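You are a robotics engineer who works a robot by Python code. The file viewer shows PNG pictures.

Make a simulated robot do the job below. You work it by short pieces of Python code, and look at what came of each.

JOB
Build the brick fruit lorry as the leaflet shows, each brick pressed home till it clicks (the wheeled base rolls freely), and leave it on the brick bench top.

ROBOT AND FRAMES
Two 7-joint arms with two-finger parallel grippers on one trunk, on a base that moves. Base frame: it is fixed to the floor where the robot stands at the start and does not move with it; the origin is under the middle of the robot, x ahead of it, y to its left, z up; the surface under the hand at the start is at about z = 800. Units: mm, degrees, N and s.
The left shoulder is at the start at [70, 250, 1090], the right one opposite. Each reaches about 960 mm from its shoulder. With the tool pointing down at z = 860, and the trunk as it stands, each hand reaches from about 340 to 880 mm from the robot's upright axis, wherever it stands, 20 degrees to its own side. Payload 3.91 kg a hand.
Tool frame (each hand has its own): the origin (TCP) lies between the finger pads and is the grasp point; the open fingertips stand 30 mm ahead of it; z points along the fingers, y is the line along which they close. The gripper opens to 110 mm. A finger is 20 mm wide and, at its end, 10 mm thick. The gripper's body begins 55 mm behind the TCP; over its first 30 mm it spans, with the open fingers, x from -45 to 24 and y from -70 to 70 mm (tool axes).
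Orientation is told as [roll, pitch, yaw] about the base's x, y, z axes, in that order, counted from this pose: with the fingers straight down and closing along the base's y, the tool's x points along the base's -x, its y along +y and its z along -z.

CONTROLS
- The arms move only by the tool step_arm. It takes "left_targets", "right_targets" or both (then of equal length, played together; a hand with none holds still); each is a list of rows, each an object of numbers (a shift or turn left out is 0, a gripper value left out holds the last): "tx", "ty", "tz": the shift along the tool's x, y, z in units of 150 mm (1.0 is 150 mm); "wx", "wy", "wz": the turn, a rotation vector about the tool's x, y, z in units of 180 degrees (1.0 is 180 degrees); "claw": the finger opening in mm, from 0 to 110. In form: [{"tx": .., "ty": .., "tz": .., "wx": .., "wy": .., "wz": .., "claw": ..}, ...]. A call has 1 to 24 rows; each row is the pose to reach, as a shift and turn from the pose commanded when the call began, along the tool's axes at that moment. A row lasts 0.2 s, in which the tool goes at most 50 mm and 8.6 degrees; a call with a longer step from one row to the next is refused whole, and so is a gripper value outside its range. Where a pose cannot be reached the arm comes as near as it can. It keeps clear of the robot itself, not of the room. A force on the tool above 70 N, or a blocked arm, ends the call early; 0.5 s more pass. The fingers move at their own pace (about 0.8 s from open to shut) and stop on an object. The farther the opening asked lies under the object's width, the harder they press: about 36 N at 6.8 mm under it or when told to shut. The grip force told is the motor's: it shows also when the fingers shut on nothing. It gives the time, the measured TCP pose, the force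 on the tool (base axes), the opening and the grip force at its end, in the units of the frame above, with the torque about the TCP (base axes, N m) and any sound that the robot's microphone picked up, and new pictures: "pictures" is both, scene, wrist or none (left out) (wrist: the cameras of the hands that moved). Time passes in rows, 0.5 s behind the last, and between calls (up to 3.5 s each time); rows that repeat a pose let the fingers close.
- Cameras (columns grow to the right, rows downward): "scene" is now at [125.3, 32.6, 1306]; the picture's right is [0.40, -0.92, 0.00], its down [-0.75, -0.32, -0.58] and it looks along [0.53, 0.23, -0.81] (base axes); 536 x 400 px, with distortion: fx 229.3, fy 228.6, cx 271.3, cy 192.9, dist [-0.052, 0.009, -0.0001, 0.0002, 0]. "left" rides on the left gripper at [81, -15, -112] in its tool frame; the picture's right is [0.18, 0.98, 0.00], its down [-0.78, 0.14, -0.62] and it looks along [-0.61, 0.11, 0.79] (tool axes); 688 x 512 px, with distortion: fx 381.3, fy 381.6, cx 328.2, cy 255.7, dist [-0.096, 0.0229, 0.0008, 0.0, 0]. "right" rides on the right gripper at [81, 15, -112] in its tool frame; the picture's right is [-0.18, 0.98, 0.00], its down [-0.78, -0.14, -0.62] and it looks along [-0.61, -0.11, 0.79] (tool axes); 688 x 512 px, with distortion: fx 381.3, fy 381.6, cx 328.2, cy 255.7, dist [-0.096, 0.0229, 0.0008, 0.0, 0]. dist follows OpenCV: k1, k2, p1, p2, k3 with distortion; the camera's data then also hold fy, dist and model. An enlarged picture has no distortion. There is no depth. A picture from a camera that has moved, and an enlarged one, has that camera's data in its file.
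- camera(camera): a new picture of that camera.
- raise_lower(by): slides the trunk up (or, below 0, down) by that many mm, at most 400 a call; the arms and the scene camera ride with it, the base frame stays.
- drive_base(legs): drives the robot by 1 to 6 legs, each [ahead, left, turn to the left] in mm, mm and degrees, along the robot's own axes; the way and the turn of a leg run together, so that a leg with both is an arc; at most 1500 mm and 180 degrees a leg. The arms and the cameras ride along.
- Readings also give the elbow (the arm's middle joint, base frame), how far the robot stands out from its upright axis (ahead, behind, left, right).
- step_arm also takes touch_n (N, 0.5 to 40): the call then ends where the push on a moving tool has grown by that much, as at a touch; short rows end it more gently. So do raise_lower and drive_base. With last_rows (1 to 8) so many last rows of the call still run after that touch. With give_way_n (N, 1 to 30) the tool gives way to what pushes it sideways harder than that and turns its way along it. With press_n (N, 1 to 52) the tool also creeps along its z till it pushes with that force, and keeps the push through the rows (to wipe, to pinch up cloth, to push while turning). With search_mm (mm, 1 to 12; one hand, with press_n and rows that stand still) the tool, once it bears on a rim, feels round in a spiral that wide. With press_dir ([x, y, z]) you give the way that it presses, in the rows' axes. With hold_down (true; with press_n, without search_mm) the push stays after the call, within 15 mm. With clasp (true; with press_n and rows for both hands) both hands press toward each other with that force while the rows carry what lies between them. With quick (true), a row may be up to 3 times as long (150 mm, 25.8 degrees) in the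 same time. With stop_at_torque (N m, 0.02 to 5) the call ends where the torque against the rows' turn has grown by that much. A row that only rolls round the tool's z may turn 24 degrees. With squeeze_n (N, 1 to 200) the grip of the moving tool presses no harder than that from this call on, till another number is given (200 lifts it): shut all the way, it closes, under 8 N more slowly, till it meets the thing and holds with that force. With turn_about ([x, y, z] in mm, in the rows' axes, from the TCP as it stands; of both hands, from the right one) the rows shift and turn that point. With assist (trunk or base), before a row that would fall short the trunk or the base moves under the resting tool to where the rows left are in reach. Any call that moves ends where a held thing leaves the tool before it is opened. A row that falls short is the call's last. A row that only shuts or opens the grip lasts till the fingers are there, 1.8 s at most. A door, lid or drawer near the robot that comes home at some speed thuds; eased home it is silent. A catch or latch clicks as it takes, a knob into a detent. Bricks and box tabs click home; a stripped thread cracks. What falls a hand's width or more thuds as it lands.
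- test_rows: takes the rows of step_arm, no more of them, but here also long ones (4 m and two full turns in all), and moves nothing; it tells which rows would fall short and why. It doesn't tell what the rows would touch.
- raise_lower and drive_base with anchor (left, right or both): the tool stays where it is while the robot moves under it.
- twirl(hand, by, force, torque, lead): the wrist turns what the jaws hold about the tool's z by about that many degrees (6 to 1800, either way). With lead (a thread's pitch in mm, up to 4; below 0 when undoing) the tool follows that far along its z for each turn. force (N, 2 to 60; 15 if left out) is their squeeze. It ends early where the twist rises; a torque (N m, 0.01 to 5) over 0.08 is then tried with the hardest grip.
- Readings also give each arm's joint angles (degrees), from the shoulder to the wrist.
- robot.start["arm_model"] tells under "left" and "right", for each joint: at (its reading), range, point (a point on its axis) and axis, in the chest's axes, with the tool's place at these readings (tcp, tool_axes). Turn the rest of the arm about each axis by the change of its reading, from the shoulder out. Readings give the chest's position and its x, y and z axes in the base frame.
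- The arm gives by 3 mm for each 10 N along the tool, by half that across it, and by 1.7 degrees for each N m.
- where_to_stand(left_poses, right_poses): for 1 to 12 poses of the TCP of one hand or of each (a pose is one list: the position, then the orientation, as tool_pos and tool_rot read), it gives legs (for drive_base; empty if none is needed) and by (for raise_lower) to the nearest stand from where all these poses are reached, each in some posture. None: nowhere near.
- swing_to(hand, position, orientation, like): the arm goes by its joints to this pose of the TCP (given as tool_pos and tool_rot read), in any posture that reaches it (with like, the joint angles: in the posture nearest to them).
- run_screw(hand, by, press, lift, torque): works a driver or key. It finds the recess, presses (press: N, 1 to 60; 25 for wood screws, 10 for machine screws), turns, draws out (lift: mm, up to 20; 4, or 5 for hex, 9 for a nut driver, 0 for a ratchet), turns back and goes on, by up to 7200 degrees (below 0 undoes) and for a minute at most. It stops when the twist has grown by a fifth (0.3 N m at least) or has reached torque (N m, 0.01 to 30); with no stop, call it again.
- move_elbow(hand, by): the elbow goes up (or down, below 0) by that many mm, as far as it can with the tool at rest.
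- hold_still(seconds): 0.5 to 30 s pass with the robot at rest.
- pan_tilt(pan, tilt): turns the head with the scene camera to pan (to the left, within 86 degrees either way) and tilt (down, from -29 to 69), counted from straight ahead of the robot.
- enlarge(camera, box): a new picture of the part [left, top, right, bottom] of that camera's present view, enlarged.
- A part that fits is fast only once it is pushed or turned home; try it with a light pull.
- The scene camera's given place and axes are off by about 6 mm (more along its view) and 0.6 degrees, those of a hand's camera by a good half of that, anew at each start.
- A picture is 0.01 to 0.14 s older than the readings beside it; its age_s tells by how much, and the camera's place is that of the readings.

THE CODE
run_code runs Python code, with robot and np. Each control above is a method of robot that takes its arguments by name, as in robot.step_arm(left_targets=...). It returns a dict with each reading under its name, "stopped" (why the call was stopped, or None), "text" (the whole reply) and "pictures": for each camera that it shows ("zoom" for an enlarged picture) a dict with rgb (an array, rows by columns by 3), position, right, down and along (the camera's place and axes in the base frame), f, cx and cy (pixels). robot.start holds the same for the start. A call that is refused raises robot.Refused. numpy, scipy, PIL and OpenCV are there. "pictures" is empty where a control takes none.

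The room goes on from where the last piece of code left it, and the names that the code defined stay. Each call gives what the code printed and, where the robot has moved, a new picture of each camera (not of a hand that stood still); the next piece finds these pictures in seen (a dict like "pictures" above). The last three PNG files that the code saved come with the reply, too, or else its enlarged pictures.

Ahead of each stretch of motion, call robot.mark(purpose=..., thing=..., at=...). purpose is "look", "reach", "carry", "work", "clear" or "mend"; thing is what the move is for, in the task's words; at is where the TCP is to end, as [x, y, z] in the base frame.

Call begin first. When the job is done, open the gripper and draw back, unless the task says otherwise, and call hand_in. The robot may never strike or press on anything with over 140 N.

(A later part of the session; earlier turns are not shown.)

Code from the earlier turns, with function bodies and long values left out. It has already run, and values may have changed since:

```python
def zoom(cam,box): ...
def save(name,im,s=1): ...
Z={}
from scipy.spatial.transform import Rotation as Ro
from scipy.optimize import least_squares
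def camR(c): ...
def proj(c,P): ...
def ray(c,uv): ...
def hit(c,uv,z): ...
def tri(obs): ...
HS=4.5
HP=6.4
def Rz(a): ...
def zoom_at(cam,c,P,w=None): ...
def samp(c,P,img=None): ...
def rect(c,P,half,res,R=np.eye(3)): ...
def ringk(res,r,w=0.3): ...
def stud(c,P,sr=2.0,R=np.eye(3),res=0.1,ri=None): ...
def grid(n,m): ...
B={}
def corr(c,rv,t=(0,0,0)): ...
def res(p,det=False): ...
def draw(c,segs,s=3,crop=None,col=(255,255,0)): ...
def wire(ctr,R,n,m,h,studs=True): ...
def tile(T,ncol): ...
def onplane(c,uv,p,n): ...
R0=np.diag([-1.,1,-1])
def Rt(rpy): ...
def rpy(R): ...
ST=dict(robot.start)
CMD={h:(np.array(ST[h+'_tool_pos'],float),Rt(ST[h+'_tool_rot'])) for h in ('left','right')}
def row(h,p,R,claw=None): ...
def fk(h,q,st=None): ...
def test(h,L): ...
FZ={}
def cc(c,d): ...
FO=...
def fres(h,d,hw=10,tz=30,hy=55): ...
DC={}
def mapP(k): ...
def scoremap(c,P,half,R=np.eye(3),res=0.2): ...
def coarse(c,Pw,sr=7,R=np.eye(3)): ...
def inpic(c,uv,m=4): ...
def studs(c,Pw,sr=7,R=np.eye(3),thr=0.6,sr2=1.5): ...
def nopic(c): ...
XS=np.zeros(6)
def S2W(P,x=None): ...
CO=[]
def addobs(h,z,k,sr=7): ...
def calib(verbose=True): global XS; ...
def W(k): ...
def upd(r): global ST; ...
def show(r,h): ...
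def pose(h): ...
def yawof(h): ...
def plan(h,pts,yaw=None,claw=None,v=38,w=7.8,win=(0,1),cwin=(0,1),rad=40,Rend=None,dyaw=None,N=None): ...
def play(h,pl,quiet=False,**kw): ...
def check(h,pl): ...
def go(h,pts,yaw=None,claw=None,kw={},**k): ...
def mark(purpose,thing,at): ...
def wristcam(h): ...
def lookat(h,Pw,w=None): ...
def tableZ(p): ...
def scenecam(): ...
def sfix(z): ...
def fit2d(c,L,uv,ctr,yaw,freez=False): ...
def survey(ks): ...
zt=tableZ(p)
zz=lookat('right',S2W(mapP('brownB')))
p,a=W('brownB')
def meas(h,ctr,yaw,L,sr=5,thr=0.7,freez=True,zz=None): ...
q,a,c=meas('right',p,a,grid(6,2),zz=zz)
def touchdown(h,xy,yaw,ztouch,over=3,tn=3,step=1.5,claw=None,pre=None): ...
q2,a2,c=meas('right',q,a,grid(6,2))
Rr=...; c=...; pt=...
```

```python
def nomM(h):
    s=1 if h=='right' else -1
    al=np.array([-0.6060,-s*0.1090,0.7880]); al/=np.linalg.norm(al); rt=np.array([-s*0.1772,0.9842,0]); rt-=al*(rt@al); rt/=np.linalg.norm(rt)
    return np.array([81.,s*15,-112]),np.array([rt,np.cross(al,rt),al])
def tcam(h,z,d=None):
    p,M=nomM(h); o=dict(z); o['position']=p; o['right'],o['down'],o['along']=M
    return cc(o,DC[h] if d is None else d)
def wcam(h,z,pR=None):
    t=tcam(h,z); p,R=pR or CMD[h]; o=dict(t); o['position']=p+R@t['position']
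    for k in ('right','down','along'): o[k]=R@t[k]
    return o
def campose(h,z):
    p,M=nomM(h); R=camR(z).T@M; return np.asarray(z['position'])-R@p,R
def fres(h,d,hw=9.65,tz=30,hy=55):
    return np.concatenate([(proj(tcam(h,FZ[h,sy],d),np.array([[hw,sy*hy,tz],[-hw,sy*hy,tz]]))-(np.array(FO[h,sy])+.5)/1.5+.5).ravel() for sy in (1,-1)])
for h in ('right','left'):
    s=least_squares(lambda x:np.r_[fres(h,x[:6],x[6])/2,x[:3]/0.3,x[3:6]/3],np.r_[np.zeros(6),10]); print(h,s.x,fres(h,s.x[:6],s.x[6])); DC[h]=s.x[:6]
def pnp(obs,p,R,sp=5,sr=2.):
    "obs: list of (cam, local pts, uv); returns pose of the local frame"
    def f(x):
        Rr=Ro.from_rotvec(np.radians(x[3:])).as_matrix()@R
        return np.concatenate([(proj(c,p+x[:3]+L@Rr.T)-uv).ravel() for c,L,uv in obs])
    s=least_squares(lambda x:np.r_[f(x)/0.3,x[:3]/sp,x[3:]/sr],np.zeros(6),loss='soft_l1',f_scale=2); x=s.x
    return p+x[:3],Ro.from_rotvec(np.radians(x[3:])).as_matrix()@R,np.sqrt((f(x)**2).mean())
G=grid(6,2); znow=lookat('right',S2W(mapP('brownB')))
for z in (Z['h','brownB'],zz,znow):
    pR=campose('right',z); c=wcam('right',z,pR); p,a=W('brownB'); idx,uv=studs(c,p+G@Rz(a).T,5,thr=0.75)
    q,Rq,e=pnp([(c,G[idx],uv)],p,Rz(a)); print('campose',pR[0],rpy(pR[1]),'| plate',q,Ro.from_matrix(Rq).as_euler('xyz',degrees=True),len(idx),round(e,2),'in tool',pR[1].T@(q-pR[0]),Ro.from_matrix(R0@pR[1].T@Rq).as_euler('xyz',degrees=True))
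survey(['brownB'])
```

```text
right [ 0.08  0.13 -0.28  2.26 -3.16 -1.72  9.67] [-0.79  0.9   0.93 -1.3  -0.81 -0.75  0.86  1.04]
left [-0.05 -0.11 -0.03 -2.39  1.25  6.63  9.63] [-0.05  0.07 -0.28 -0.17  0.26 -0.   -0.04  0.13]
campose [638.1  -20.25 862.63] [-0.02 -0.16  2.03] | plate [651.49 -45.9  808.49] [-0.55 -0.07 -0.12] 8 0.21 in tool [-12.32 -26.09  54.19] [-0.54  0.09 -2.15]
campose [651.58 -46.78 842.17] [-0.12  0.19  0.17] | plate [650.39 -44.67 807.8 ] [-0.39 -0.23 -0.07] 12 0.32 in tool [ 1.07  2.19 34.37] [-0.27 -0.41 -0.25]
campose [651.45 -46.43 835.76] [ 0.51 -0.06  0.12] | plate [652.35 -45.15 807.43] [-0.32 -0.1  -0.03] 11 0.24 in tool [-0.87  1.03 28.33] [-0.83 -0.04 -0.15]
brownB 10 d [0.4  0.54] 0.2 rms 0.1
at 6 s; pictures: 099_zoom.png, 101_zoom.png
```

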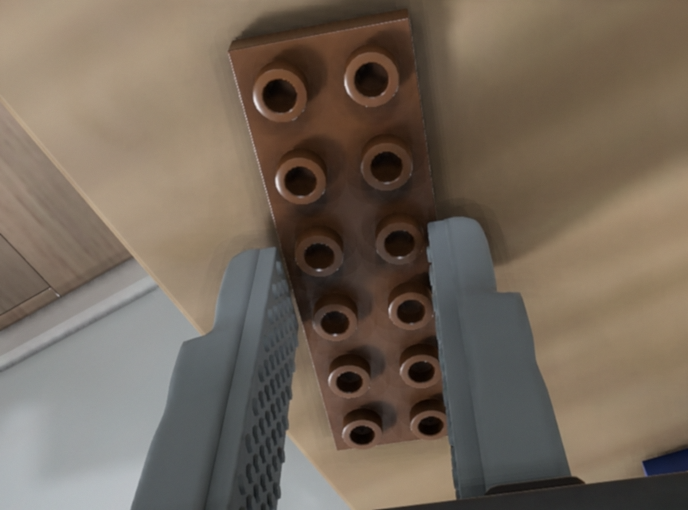

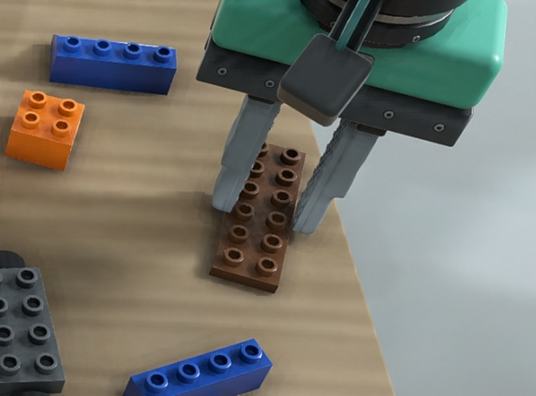

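```python
def upd(r,pred={},moved=None):
    global ST
    ST=r
    for h in (moved or pred):
        p,R=np.array(r[h+'_tool_pos'],float),Rt(r[h+'_tool_rot'])
        p2,R2=campose(h,wristcam(h)); p=(p+p2)/2; R=Ro.from_matrix(np.array([R,R2])).mean().as_matrix()
        if h in pred:
            pp,Rp,freez=pred[h]; d=p-pp; k=np.where(np.abs(d)>2,1,0.35)
            if freez: k[2]=1
            p=pp+k*d; w=Ro.from_matrix(R@Rp.T).as_rotvec(); R=Ro.from_rotvec(w*(1 if np.degrees(np.linalg.norm(w))>0.8 else 0.35)).as_matrix()@Rp
        CMD[h]=(p,R)
def play(h,pl,quiet=False,**kw):
    n=-(-len(pl)//24); m=-(-len(pl)//n)
    for i in range(0,len(pl),m):
        q=pl[i:i+m]; r=robot.step_arm(**{h+'_targets':[row(h,*x) for x in q]},**kw)
        upd(r,{h:(np.array(q[-1][0],float),q[-1][1],bool(r['stopped']) or 'press_n' in kw)})
        if not quiet or r['stopped']: show(r,h)
        if r['stopped']: break
    return r
def show(r,h):
    t=[l for l in r['text'].split('\n') if not l.startswith(('left_','right_','trunk','robot x','stands','chest','head','time_s','right joints','left joints'))]
    print(f"[{h}] t={r['time_s']} est",CMD[h][0],rpy(CMD[h][1]),'F',r[h+'_contact_force'],'T',r[h+'_wrist_torque'],'w',r[h+'_width'],'gf',r[h+'_grasp_force'],'|',' / '.join(t))
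def lookat(h,Pw,pad=12):
    cr=wcam(h,robot.start['pictures'][h]); uv=proj(cr,Pw); lo,hi=uv.min(0),uv.max(0); m=(lo+hi)/2
    dist=np.linalg.norm(Pw.mean(0)-cr['position']); pad=pad*381/dist
    w=max((hi-lo)[0]+2*pad,((hi-lo)[1]+2*pad)*688/512,688/6); w=min(w,688); hh=w*512/688
    l=min(max(m[0]-w/2,0),688-w); t=min(max(m[1]-hh/2,0),512-hh)
    return zoom(h,[float(l),float(t),float(l+w),float(t+hh)])
def eul(R): return Ro.from_matrix(R).as_euler('xyz',degrees=True)
def meas(h,p,R,L,sr=5,thr=0.72,tilt=1.0,sp=5,name='',z=None):
    Pw=p+L@R.T; z=z or lookat(h,Pw); c=wcam(h,z); idx,uv=studs(c,Pw,sr,thr=thr)
    if len(idx)==0: raise RuntimeError('not seen '+name)
    q,Rq,e=pnp([(c,L[idx],uv)],p,R,sp,np.array([tilt,tilt,5]))
    pt,Rr=CMD[h]; print('meas',name,len(idx),'/',len(L),q,eul(Rq),'rms',round(e,2),'| in tool',Rr.T@(q-pt),eul(R0@Rr.T@Rq))
    return q,Rq,c
upd(ST,moved=['right','left'])
p,a=W('brownB'); q,Rq,c=meas('right',p,Rz(a),G)
pre=[(np.array([q[0],q[1],CMD['right'][0][2]]),Rt([0,0,eul(Rq)[2]]),None)]
r=touchdown('right',q,eul(Rq)[2],q[2]-HS+30,over=4,step=1,pre=pre)
q,Rq,c=meas('right',q,Rq,G)
```

```text
meas  12 / 12 [651.81 -44.43 807.67] [-0.41 -0.15  0.  ] rms 0.35 | in tool [-0.92  1.03 28.47] [-0.91 -0.12 -0.16]
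[right] t=7.3 est [651.62 -44.09 836.15] [-0.03 -0.06  0.03] F [-1.2, 0.4, 0.7] T [0.02, -0.01, 0.0] w 29.0 gf 0.1 | stopped in row 4 (right hand): the force on the tool changed by as much as was asked; the commanded pose now lies on the row's line, as far along as the tool got
meas  12 / 12 [652.45 -43.17 807.62] [-0.42 -0.1  -0.21] rms 0.3 | in tool [-0.81  0.94 28.53] [-0.39 -0.04 -0.24]
at 7 s; pictures: scene, 104_zoom.png, 107_zoom.png
```

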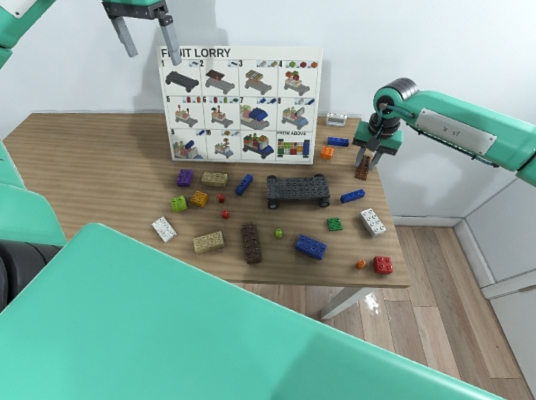

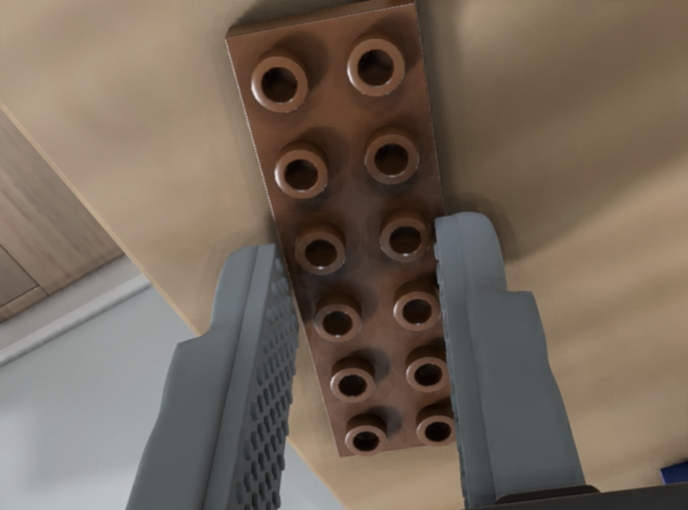

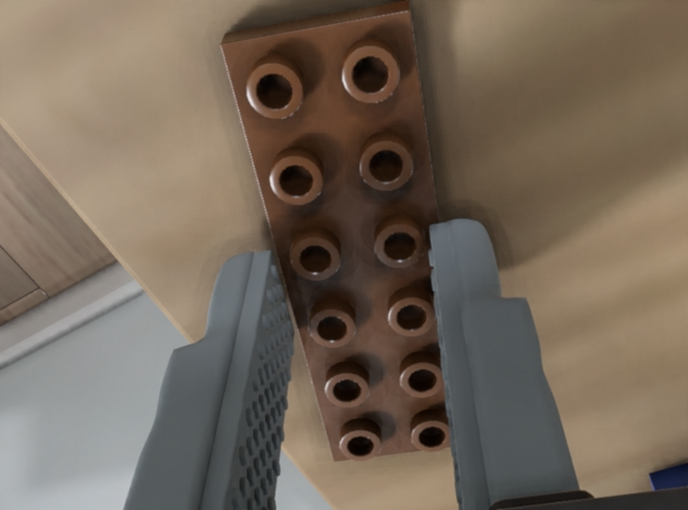

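```python
pt,Rr=CMD['right']
zf=lookat('right',np.array([[0,-14,30],[0,14,30]])@Rr.T+pt,pad=6)
c=tcam('right',zf); S=[]
for sy in (1,-1): S+=[np.array([[9.65,sy*14.5,20],[9.65,sy*14.5,30],[-9.65,sy*14.5,30],[-9.65,sy*14.5,20]])]
save('o.png',draw(c,S,2.5))
zs=zoom_at('scene',scenecam(),q); save('a.png',zs['rgb'][100:300,170:370],6)
```

```text
at 7 s; pictures: o.png, a.png
```

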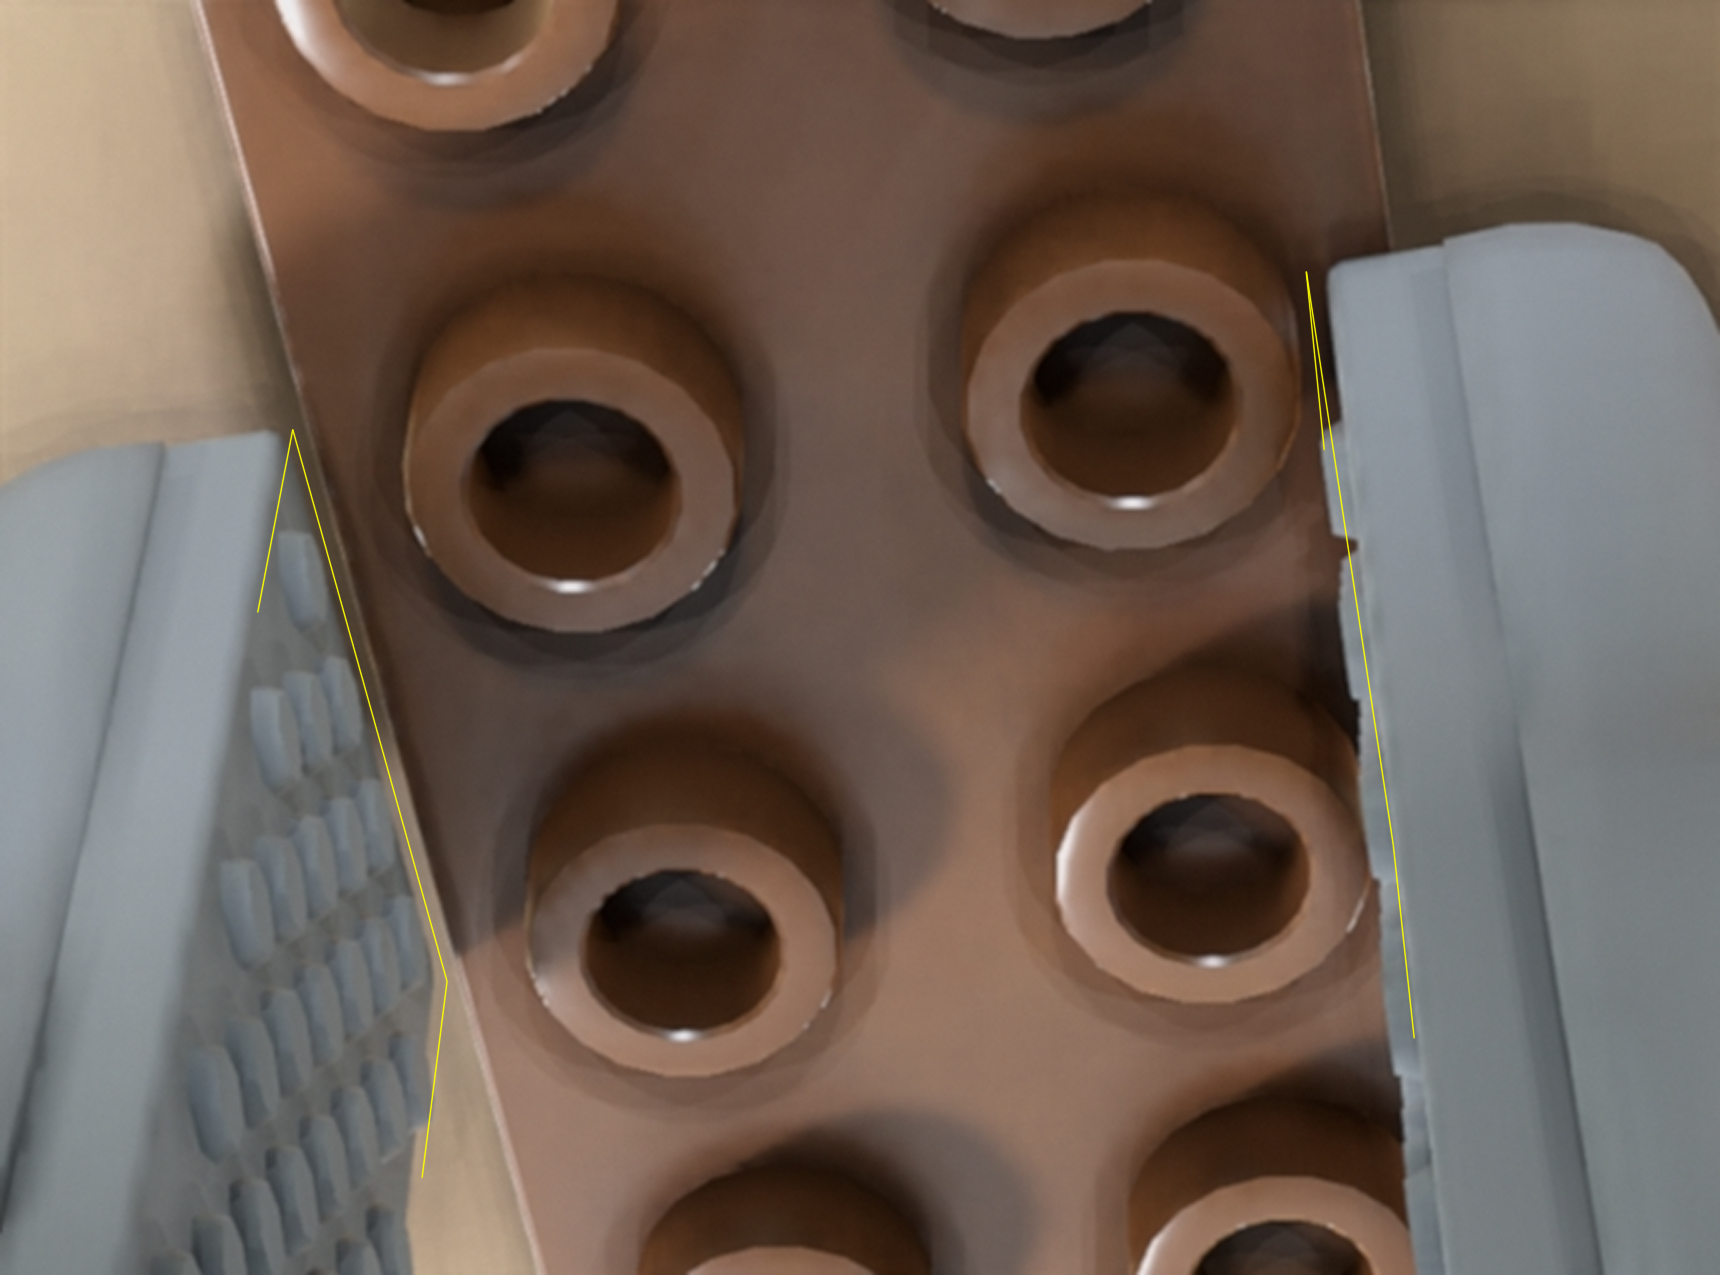

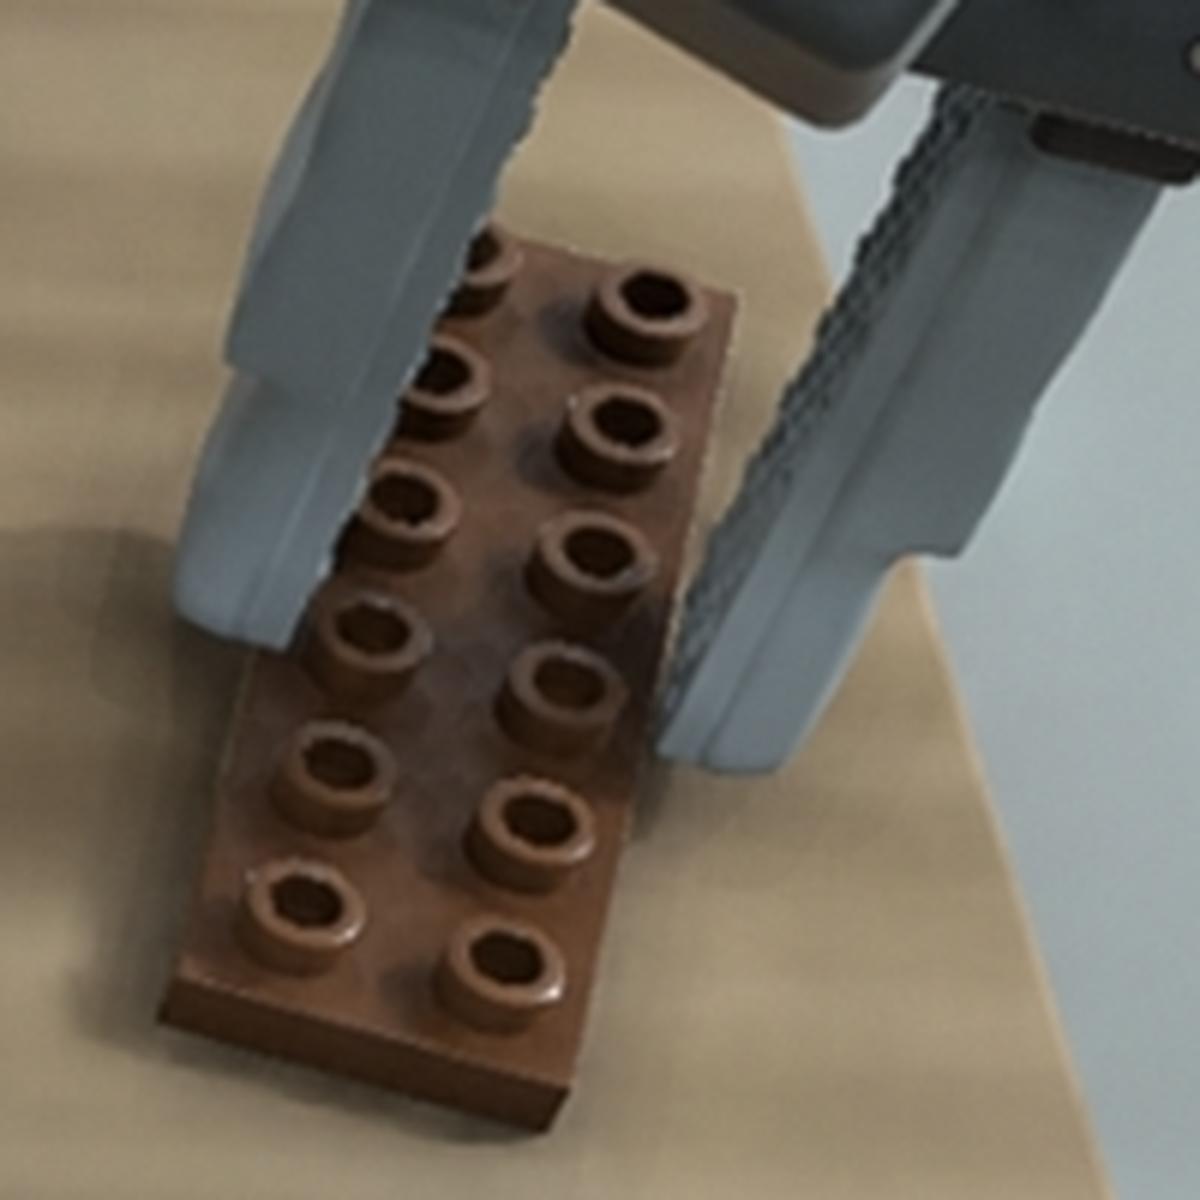

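```python
FZ2={'right':[(zf,29.0,{1:[(1327,266),None],-1:[(277,432),(434,985)]},2.5)],'left':[]}
def fres2(h,d,hw,off,tz=30):
    o=[fres(h,d,hw,tz,55+off)]
    for z,w,D,s in FZ2[h]:
        for sy,pp in D.items():
            for x,uv in zip((hw,-hw),pp):
                if uv: o.append(proj(tcam(h,z,d),np.array([x,sy*(w/2+off),tz]))-(np.array(uv)+.5)/s+.5)
    return np.concatenate(o)
s=least_squares(lambda x:np.r_[fres2('right',x[:6],x[6],x[7])/2,x[:3]/0.3,x[3:6]/3],np.r_[np.zeros(6),10,0]); print(s.x,fres2('right',s.x[:6],s.x[6],s.x[7])); DC['right']=s.x[:6]; HW,OFF=s.x[6:]
s=least_squares(lambda x:np.r_[fres2('left',x[:6],HW,OFF)/2,x[:3]/0.3,x[3:6]/3],np.zeros(6)); print(s.x); DC['left']=s.x
q,Rq,c=meas('right',q,Rq,G)
def grip(h,sq,dz=0,claw=0,**kw):
    p,R=CMD[h]; return play(h,[(p+np.array([0,0,dz]),R,claw)],squeeze_n=sq,**kw)
r=grip('right',20,0.2)
q,Rq,c=meas('right',q,Rq,G)
```

```text
[ 0.09  0.22 -0.26  1.98 -2.89 -3.75  9.8   0.67] [-0.31  0.78  1.19 -1.27 -0.52 -0.76  1.12  1.36 -0.72  0.6   0.04 -0.51 -0.58 -0.29]
[-0.09 -0.12 -0.03 -2.38  1.43  4.69]
meas  12 / 12 [651.45 -42.99 809.28] [-0.28 -0.1  -0.17] rms 0.27 | in tool [ 0.19  1.12 26.87] [-0.25 -0.04 -0.2 ]
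[right] t=8.2 est [651.59 -44.45 836.43] [-0.1  -0.08 -0.03] F [0.2, 0.6, 0.6] T [-0.02, -0.01, -0.01] w 24.8 gf 17.5 | 
meas  12 / 12 [651.47 -44.61 809.26] [-0.29 -0.3  -0.21] rms 0.36 | in tool [ 0.15 -0.11 27.16] [-0.19 -0.22 -0.18]
at 8 s; pictures: scene, right, 112_zoom.png, 115_zoom.png
```

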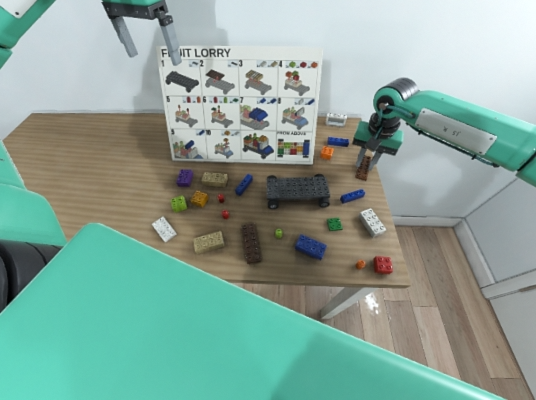

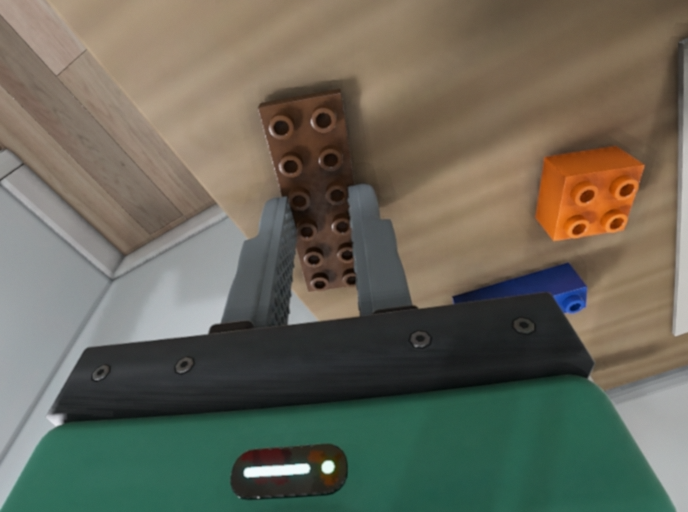

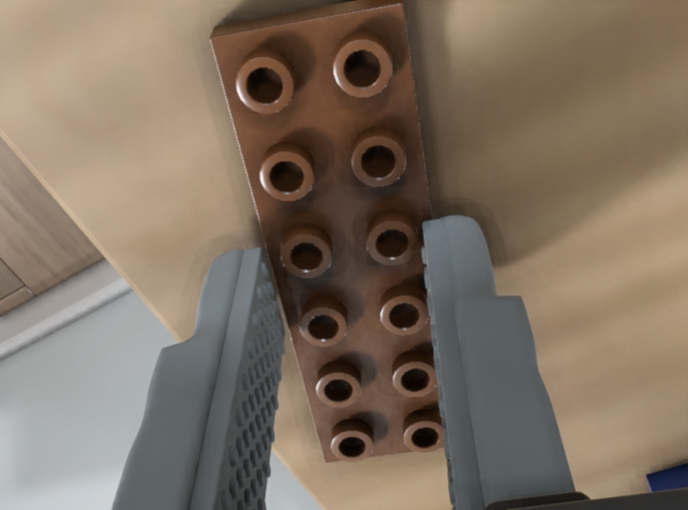

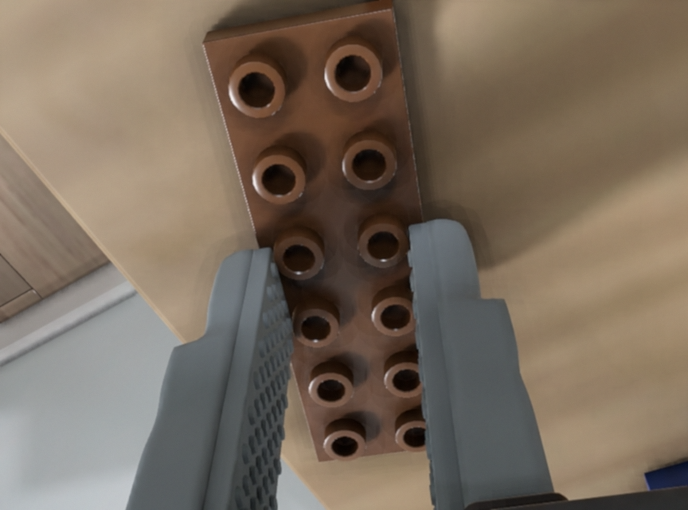

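```python
PAIRS=[(B['brownB']['c']+[0.4,0.54,0],np.array([651.3,-44.6,809.2]))]
def refit():
    global XS
    x0=np.array([-0.1,0,-0.93,5.9,1.1,-4.0])
    s=least_squares(lambda x:np.r_[(x-x0)/[.3,.3,.3,3,3,3],np.concatenate([(S2W(a,x)-b)/0.7 for a,b in PAIRS])],XS); XS=s.x
refit(); print(XS,W('base'))
TIP=31.1
# name: (col0,ncols,row0,nrows,top height over the base's top)
LAY={'base':(0,10,0,4,0),'brownB':(0,6,2,2,6.4),'brownA':(0,6,0,2,6.4),'tanA':(0,2,0,4,25.6),'white':(2,2,0,4,25.6),'tanB':(4,2,0,4,25.6),
'orange':(0,2,0,2,44.8),'lime':(2,2,2,2,44.8),'red':(4,2,0,2,44.8),'oranger':(0,1,3,1,44.8),'redrA':(5,1,3,1,44.8),
'redrB':(4,1,0,1,64),'limer':(2,1,3,1,64),'green':(0,2,0,2,51.2),'blue':(6,2,0,4,19.2),'slope':(8,1,0,4,19.2),
'blue1A':(6,1,0,4,38.4),'window':(7,1,0,4,57.6),'blue1B':(6,1,0,4,57.6),'wplate':(6,2,0,4,64),'amber':(6,2,1,2,83.2)}
BUILT=['base']
def lcen(k): c,n,r_,m,z=LAY[k]; return np.array([(c+n/2-5)*16,(r_+m/2-2)*16,z])
def lstuds(built=None):
    H={}
    for k in (built or BUILT):
        c,n,r_,m,z=LAY[k]
        for i in range(c,c+n):
            for j in range(r_,r_+m): H[i,j]=max(H.get((i,j),-1),z)
    if 'slope' in (built or BUILT):
        for j in range(4): H.pop((9,j))
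    return np.array([[(i-4.5)*16,(j-1.5)*16,z] for (i,j),z in H.items()])
p,a=W('base'); LOR=(p,Rz(a))
HELD={}
def held(h,k,q,Rq):
    pt,Rr=CMD[h]; HELD[h]=(k,Rr.T@(q-pt),Rr.T@Rq)
held('right','brownB',q,Rq)
def toolfor(h,k,turn,dz=0,off=(0,0)):
    "tool pose that puts the held brick at its place (+dz); turn = brick's yaw in the lorry frame"
    _,t,Rh=HELD[h]; pl,Rl=LOR; Rb=Rl@Rz(turn); R=Rb@Rh.T
    return pl+Rl@(lcen(k)+[off[0],off[1],dz])-R@t,R
pT,RT=toolfor('right','brownB',0,HS+10); print(pT,rpy(RT))
mark('carry','brown 2x6 plate',toolfor('right','brownB',0)[0])
p0=CMD['right'][0]
r=go('right',[p0+[0,0,65],pT+[0,0,25],pT],rpy(RT)[2],win=(0.12,0.85))
_,t,Rh=HELD['right']; pt,Rr=CMD['right']
q,Rq,c=meas('right',pt+Rr@t,Rr@Rh,G,3,name='held'); held('right','brownB',q,Rq)
ql,Rl,c2=meas('right',*LOR,lstuds(),5,name='lorry')
save('o.png',draw(c2,wire(ql,Rl,10,4,9.6)+wire(q,Rq,6,2,HP),2))
```

```text
[-0.09  0.01 -0.92  4.98  1.33 -3.25] (array([486.4 , 106.95, 834.15]), np.float64(-65.19982833805783))
[487.62 142.48 882.22] [  0.19   0.22 -65.02]
[right] t=11.2 est [487.57 142.07 881.94] [ -0.05  -0.04 -64.95] F [0.4, 0.3, -0.1] T [0.02, 0.06, -0.01] w 24.8 gf 17.6 | 
meas held 11 / 12 [487.54 142.13 855.01] [  0.03  -0.11 -65.06] rms 0.28 | in tool [ 0.09  0.02 26.93] [ 0.08 -0.07 -0.11]
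meas lorry 11 / 40 [485.3  108.37 834.83] [ -0.84  -0.87 -65.24] rms 1.02 | in tool [-29.53 -16.29  47.14] [-0.79 -0.83 -0.29]
at 11 s; pictures: scene, right, o.png
```

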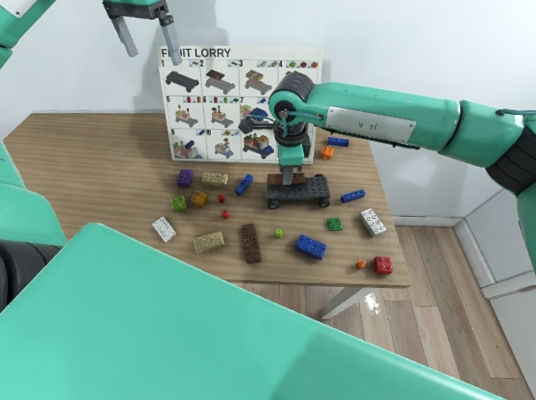

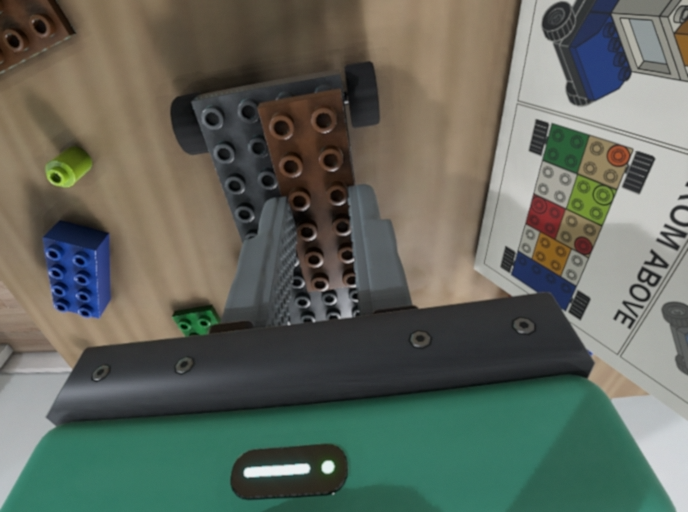

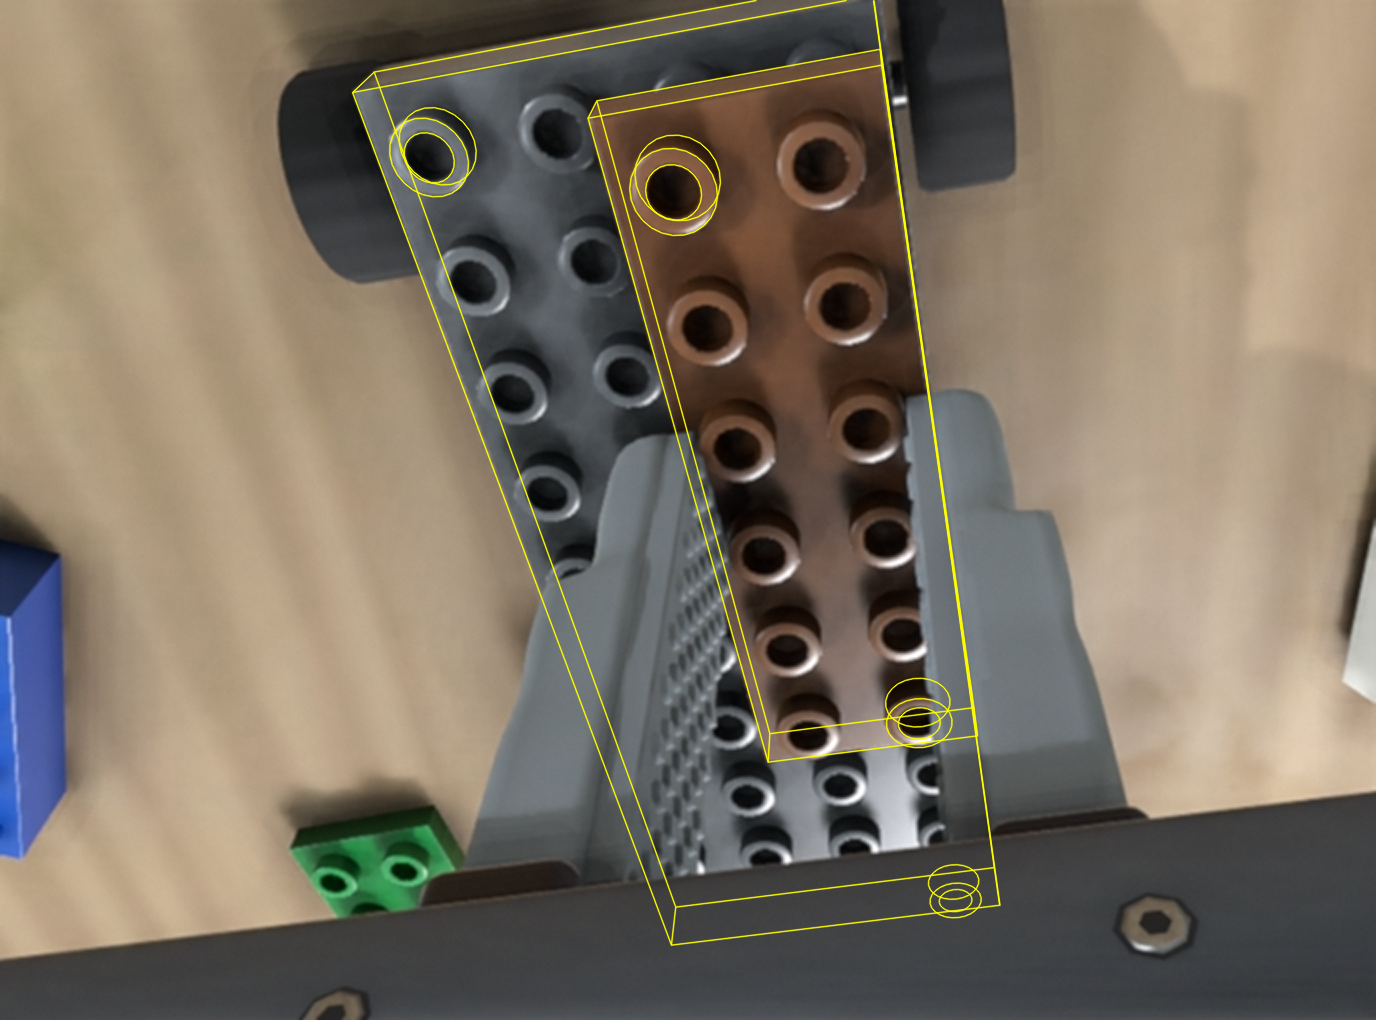

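```python
def meas(h,p,R,L,sr=5,thr=0.72,tilt=0.4,sp=5,name='',z=None,tol=0.12,quiet=False):
    Pw=p+L@R.T; z=z or lookat(h,Pw); c=wcam(h,z); idx,uv=studs(c,Pw,sr,thr=thr)
    if len(idx)==0: raise RuntimeError('not seen '+name)
    while True:
        q,Rq,e=pnp([(c,L[idx],uv)],p,R,sp,np.array([tilt,tilt,5]))
        Q=q+L[idx]@Rq.T; er=np.linalg.norm(proj(c,Q)-uv,axis=1)*((Q-c['position'])@c['along'])/c['f']
        if er.max()<tol or len(idx)<=3: break
        k=er.argmax(); idx=np.delete(idx,k); uv=np.delete(uv,k,0)
    pt,Rr=CMD[h]
    if not quiet: print('meas',name,len(idx),'/',len(L),q,eul(Rq),'rms',round(e,2),'| in tool',Rr.T@(q-pt),eul(R0@Rr.T@Rq))
    meas.last=(c,L[idx],uv)
    return q,Rq,c
ql,Rl,c2=meas('right',*LOR,lstuds(),5,name='lorry')
for k in ('blue','brownA','green'):
    try:
        p,a=W(k); b=B[k]; print(k,p,a); meas('right',p,Rz(a),grid(b['n'],b['m']),name=k)
    except Exception as e: print(k,e)
LOR=(ql,Rz(eul(Rl)[2])); pT,RT=toolfor('right','brownB',0); print(pT,rpy(RT),CMD['right'][0],rpy(CMD['right'][1]))
save('o.png',draw(c2,wire(ql,Rl,10,4,9.6)+wire(q,Rq,6,2,HP),1))
```

```text
meas lorry 7 / 40 [485.36 108.84 835.8 ] [  0.02   0.05 -65.55] rms 0.08 | in tool [-29.13 -16.04  46.17] [ 0.06  0.1  -0.61]
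blue [351.19  27.99 821.91] -93.64174759693276
meas blue 8 / 8 [350.16  31.22 823.62] [ -0.16   0.08 -93.96] rms 0.03 | in tool [ -42.19 -171.37   58.5 ] [ -0.14   0.14 -29.02]
brownA [311.52 159.69 808.91] 34.1609126437593
meas brownA 2 / 12 [311.17 162.9  810.74] [-0.    0.03 33.75] rms 0.01 | in tool [  93.62 -150.92   71.26] [ 0.03 -0.02 98.69]
green [432.85  -9.5  809.15] -61.359646777097815
meas green 2 / 4 [431.5   -6.65 810.51] [ -0.07   0.   -61.61] rms 0.02 | in tool [-110.92 -113.72   71.6 ] [-0.02  0.04  3.34]
[486.75 144.49 869.13] [ -0.08   0.07 -65.44] [487.57 142.07 881.94] [ -0.05  -0.04 -64.95]
at 11 s; pictures: o.png
```

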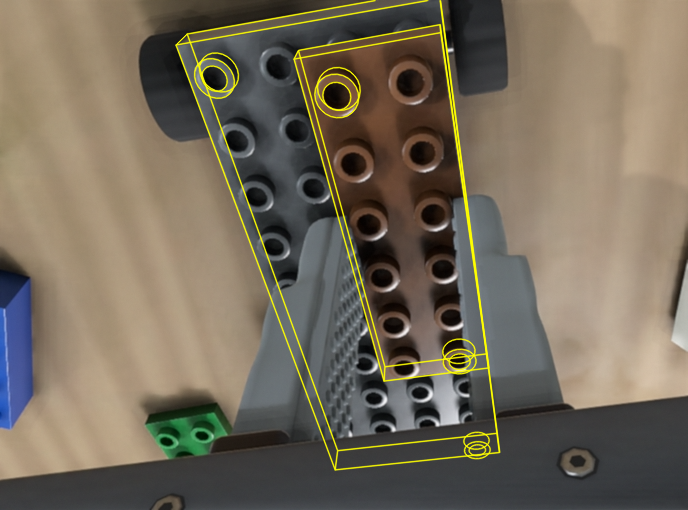

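```python
def lower(h,pT,RT,start=HS+3,end=-2,step=1.2,tn=4):
    p0,Ra=CMD[h]; pl=[]
    if p0[2]>pT[2]+start+3: pl.append((np.array([pT[0],pT[1],(p0[2]+pT[2]+start)/2]),RT,None))
    for dz in np.arange(start,end-1e-6,-step): pl.append((pT+[0,0,dz],RT,None))
    return play(h,pl,touch_n=tn)
def rel(h,k,turn,L=None,built=None,show_=True):
    "held brick against its place on the lorry, from one hand pose"
    global LOR
    b=B[k]; L=grid(b['n'],b['m']) if L is None else L
    _,t,Rh=HELD[h]; pt,Rr=CMD[h]
    q,Rq,c=meas(h,pt+Rr@t,Rr@Rh,L,3,name=k,tilt=2 if len(L)>=4 and b['m']>1 else 0.3,sp=3); held(h,k,q,Rq)
    ql,Rl,c2=meas(h,*LOR,lstuds(built),5,name='lorry')
    LOR=(ql,Rz(eul(Rl)[2]))
    d=Rl.T@(q-ql)-lcen(k); print('>>',k,'off its place (u,v,z)',d,'angles',eul(Rl.T@Rq@Rz(-turn)))
    if show_: save('o.png',draw(c2,wire(ql,Rl,10,4,9.6)+wire(q,Rq,b['n'],b['m'],b['h']),1.5))
    return d
r=lower('right',pT,RT)
d=rel('right','brownB',0)
```

```text
[right] t=13.4 est [486.58 144.39 872.56] [ -0.13  -0.   -65.37] F [-0.1, -0.1, 0.4] T [0.0, 0.0, -0.02] w 24.8 gf 17.4 | stopped in row 8 (right hand): the force on the tool changed by as much as was asked; the commanded pose now lies on the row's line, as far along as the tool got
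meas brownB 9 / 12 [486.46 144.53 845.73] [  0.11  -0.09 -65.5 ] rms 0.21 | in tool [ 0.18  0.01 26.82] [ 0.24 -0.09 -0.14]
meas lorry 9 / 40 [485.19 107.31 834.76] [ -0.08  -0.16 -65.33] rms 0.16 | in tool [-33.13 -16.63  37.84] [ 0.05 -0.15  0.03]
>> brownB off its place (u,v,z) [-1.27  0.67  4.69] angles [ 0.19  0.07 -0.17]
at 13 s; pictures: scene, right, o.png
```

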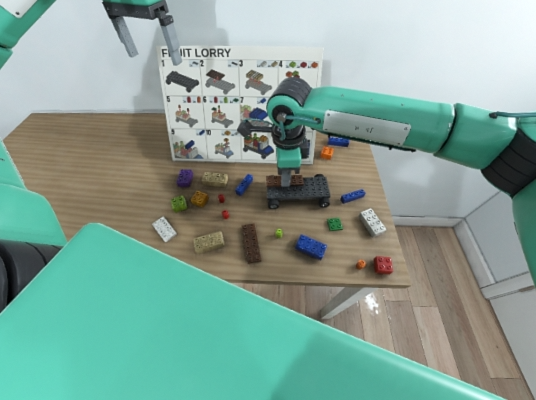

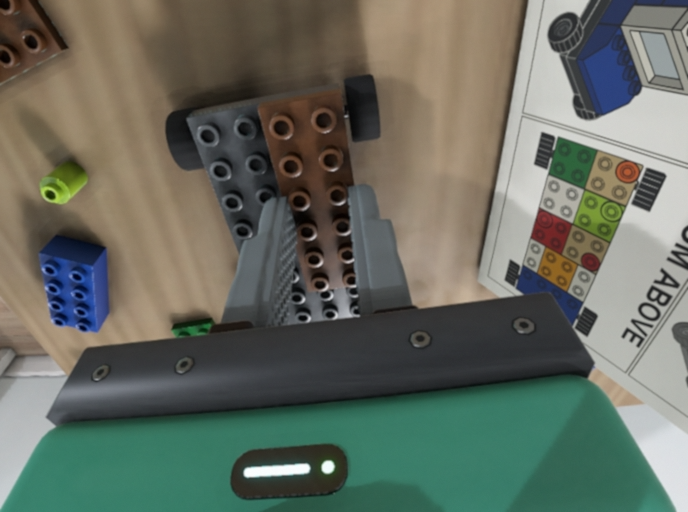

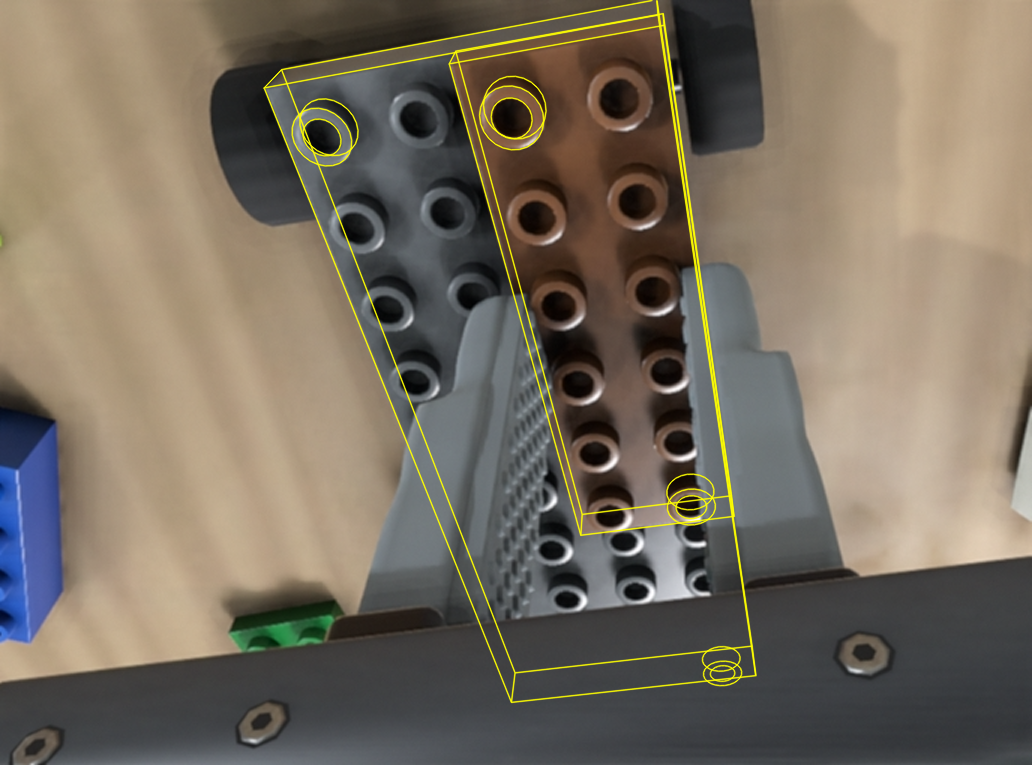

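```python
sc=scenecam(); b=B['base']; z=sfix(zoom_at('scene',sc,b['c'])); Lb=grid(10,4)
idx,uv=studs(z,mapP('base'),5,thr=0.78); c_,a_,e=fit2d(z,Lb[idx],uv,b['c'],b['yaw']); print(len(idx),Rz(b['yaw']).T@(c_-b['c']),a_-b['yaw'],e)
pp=c_+Rz(a_)@(lcen('brownB')+[0,0,4.6]); idx,uv=studs(z,pp+G@Rz(a_).T,3,thr=0.78); c3,a3,e=fit2d(z,G[idx],uv,pp,a_); print(len(idx),Rz(a_).T@(c3-pp),a3-a_,e)
for k in ('blue','limer','blue1B'): survey([k])
p,a=W('blue'); meas('right',p,Rz(a),grid(4,2),name='blue')
save('o.png',draw(z,wire(c_,Rz(a_),10,4,9.6)+wire(c3,Rz(a3),6,2,HP),2.5))
```

```text
25 [-0.07 -0.06  0.  ] 0.028721134043962593 0.10024125647529555
7 [-1.33  0.06  0.  ] -0.007614905554419238 0.06233117908482518
blue 8 d [-0.02 -0.01] 0.1 rms 0.06
limer 1 d [0.1  0.04] 0.0 rms 0.0
blue1B 4 d [ 0.01 -0.04] 0.2 rms 0.03
meas blue 8 / 8 [350.14  29.67 822.98] [ -0.24   0.14 -93.94] rms 0.04 | in tool [ -47.4  -171.72   49.97] [ -0.13   0.21 -28.57]
at 13 s; pictures: o.png
```

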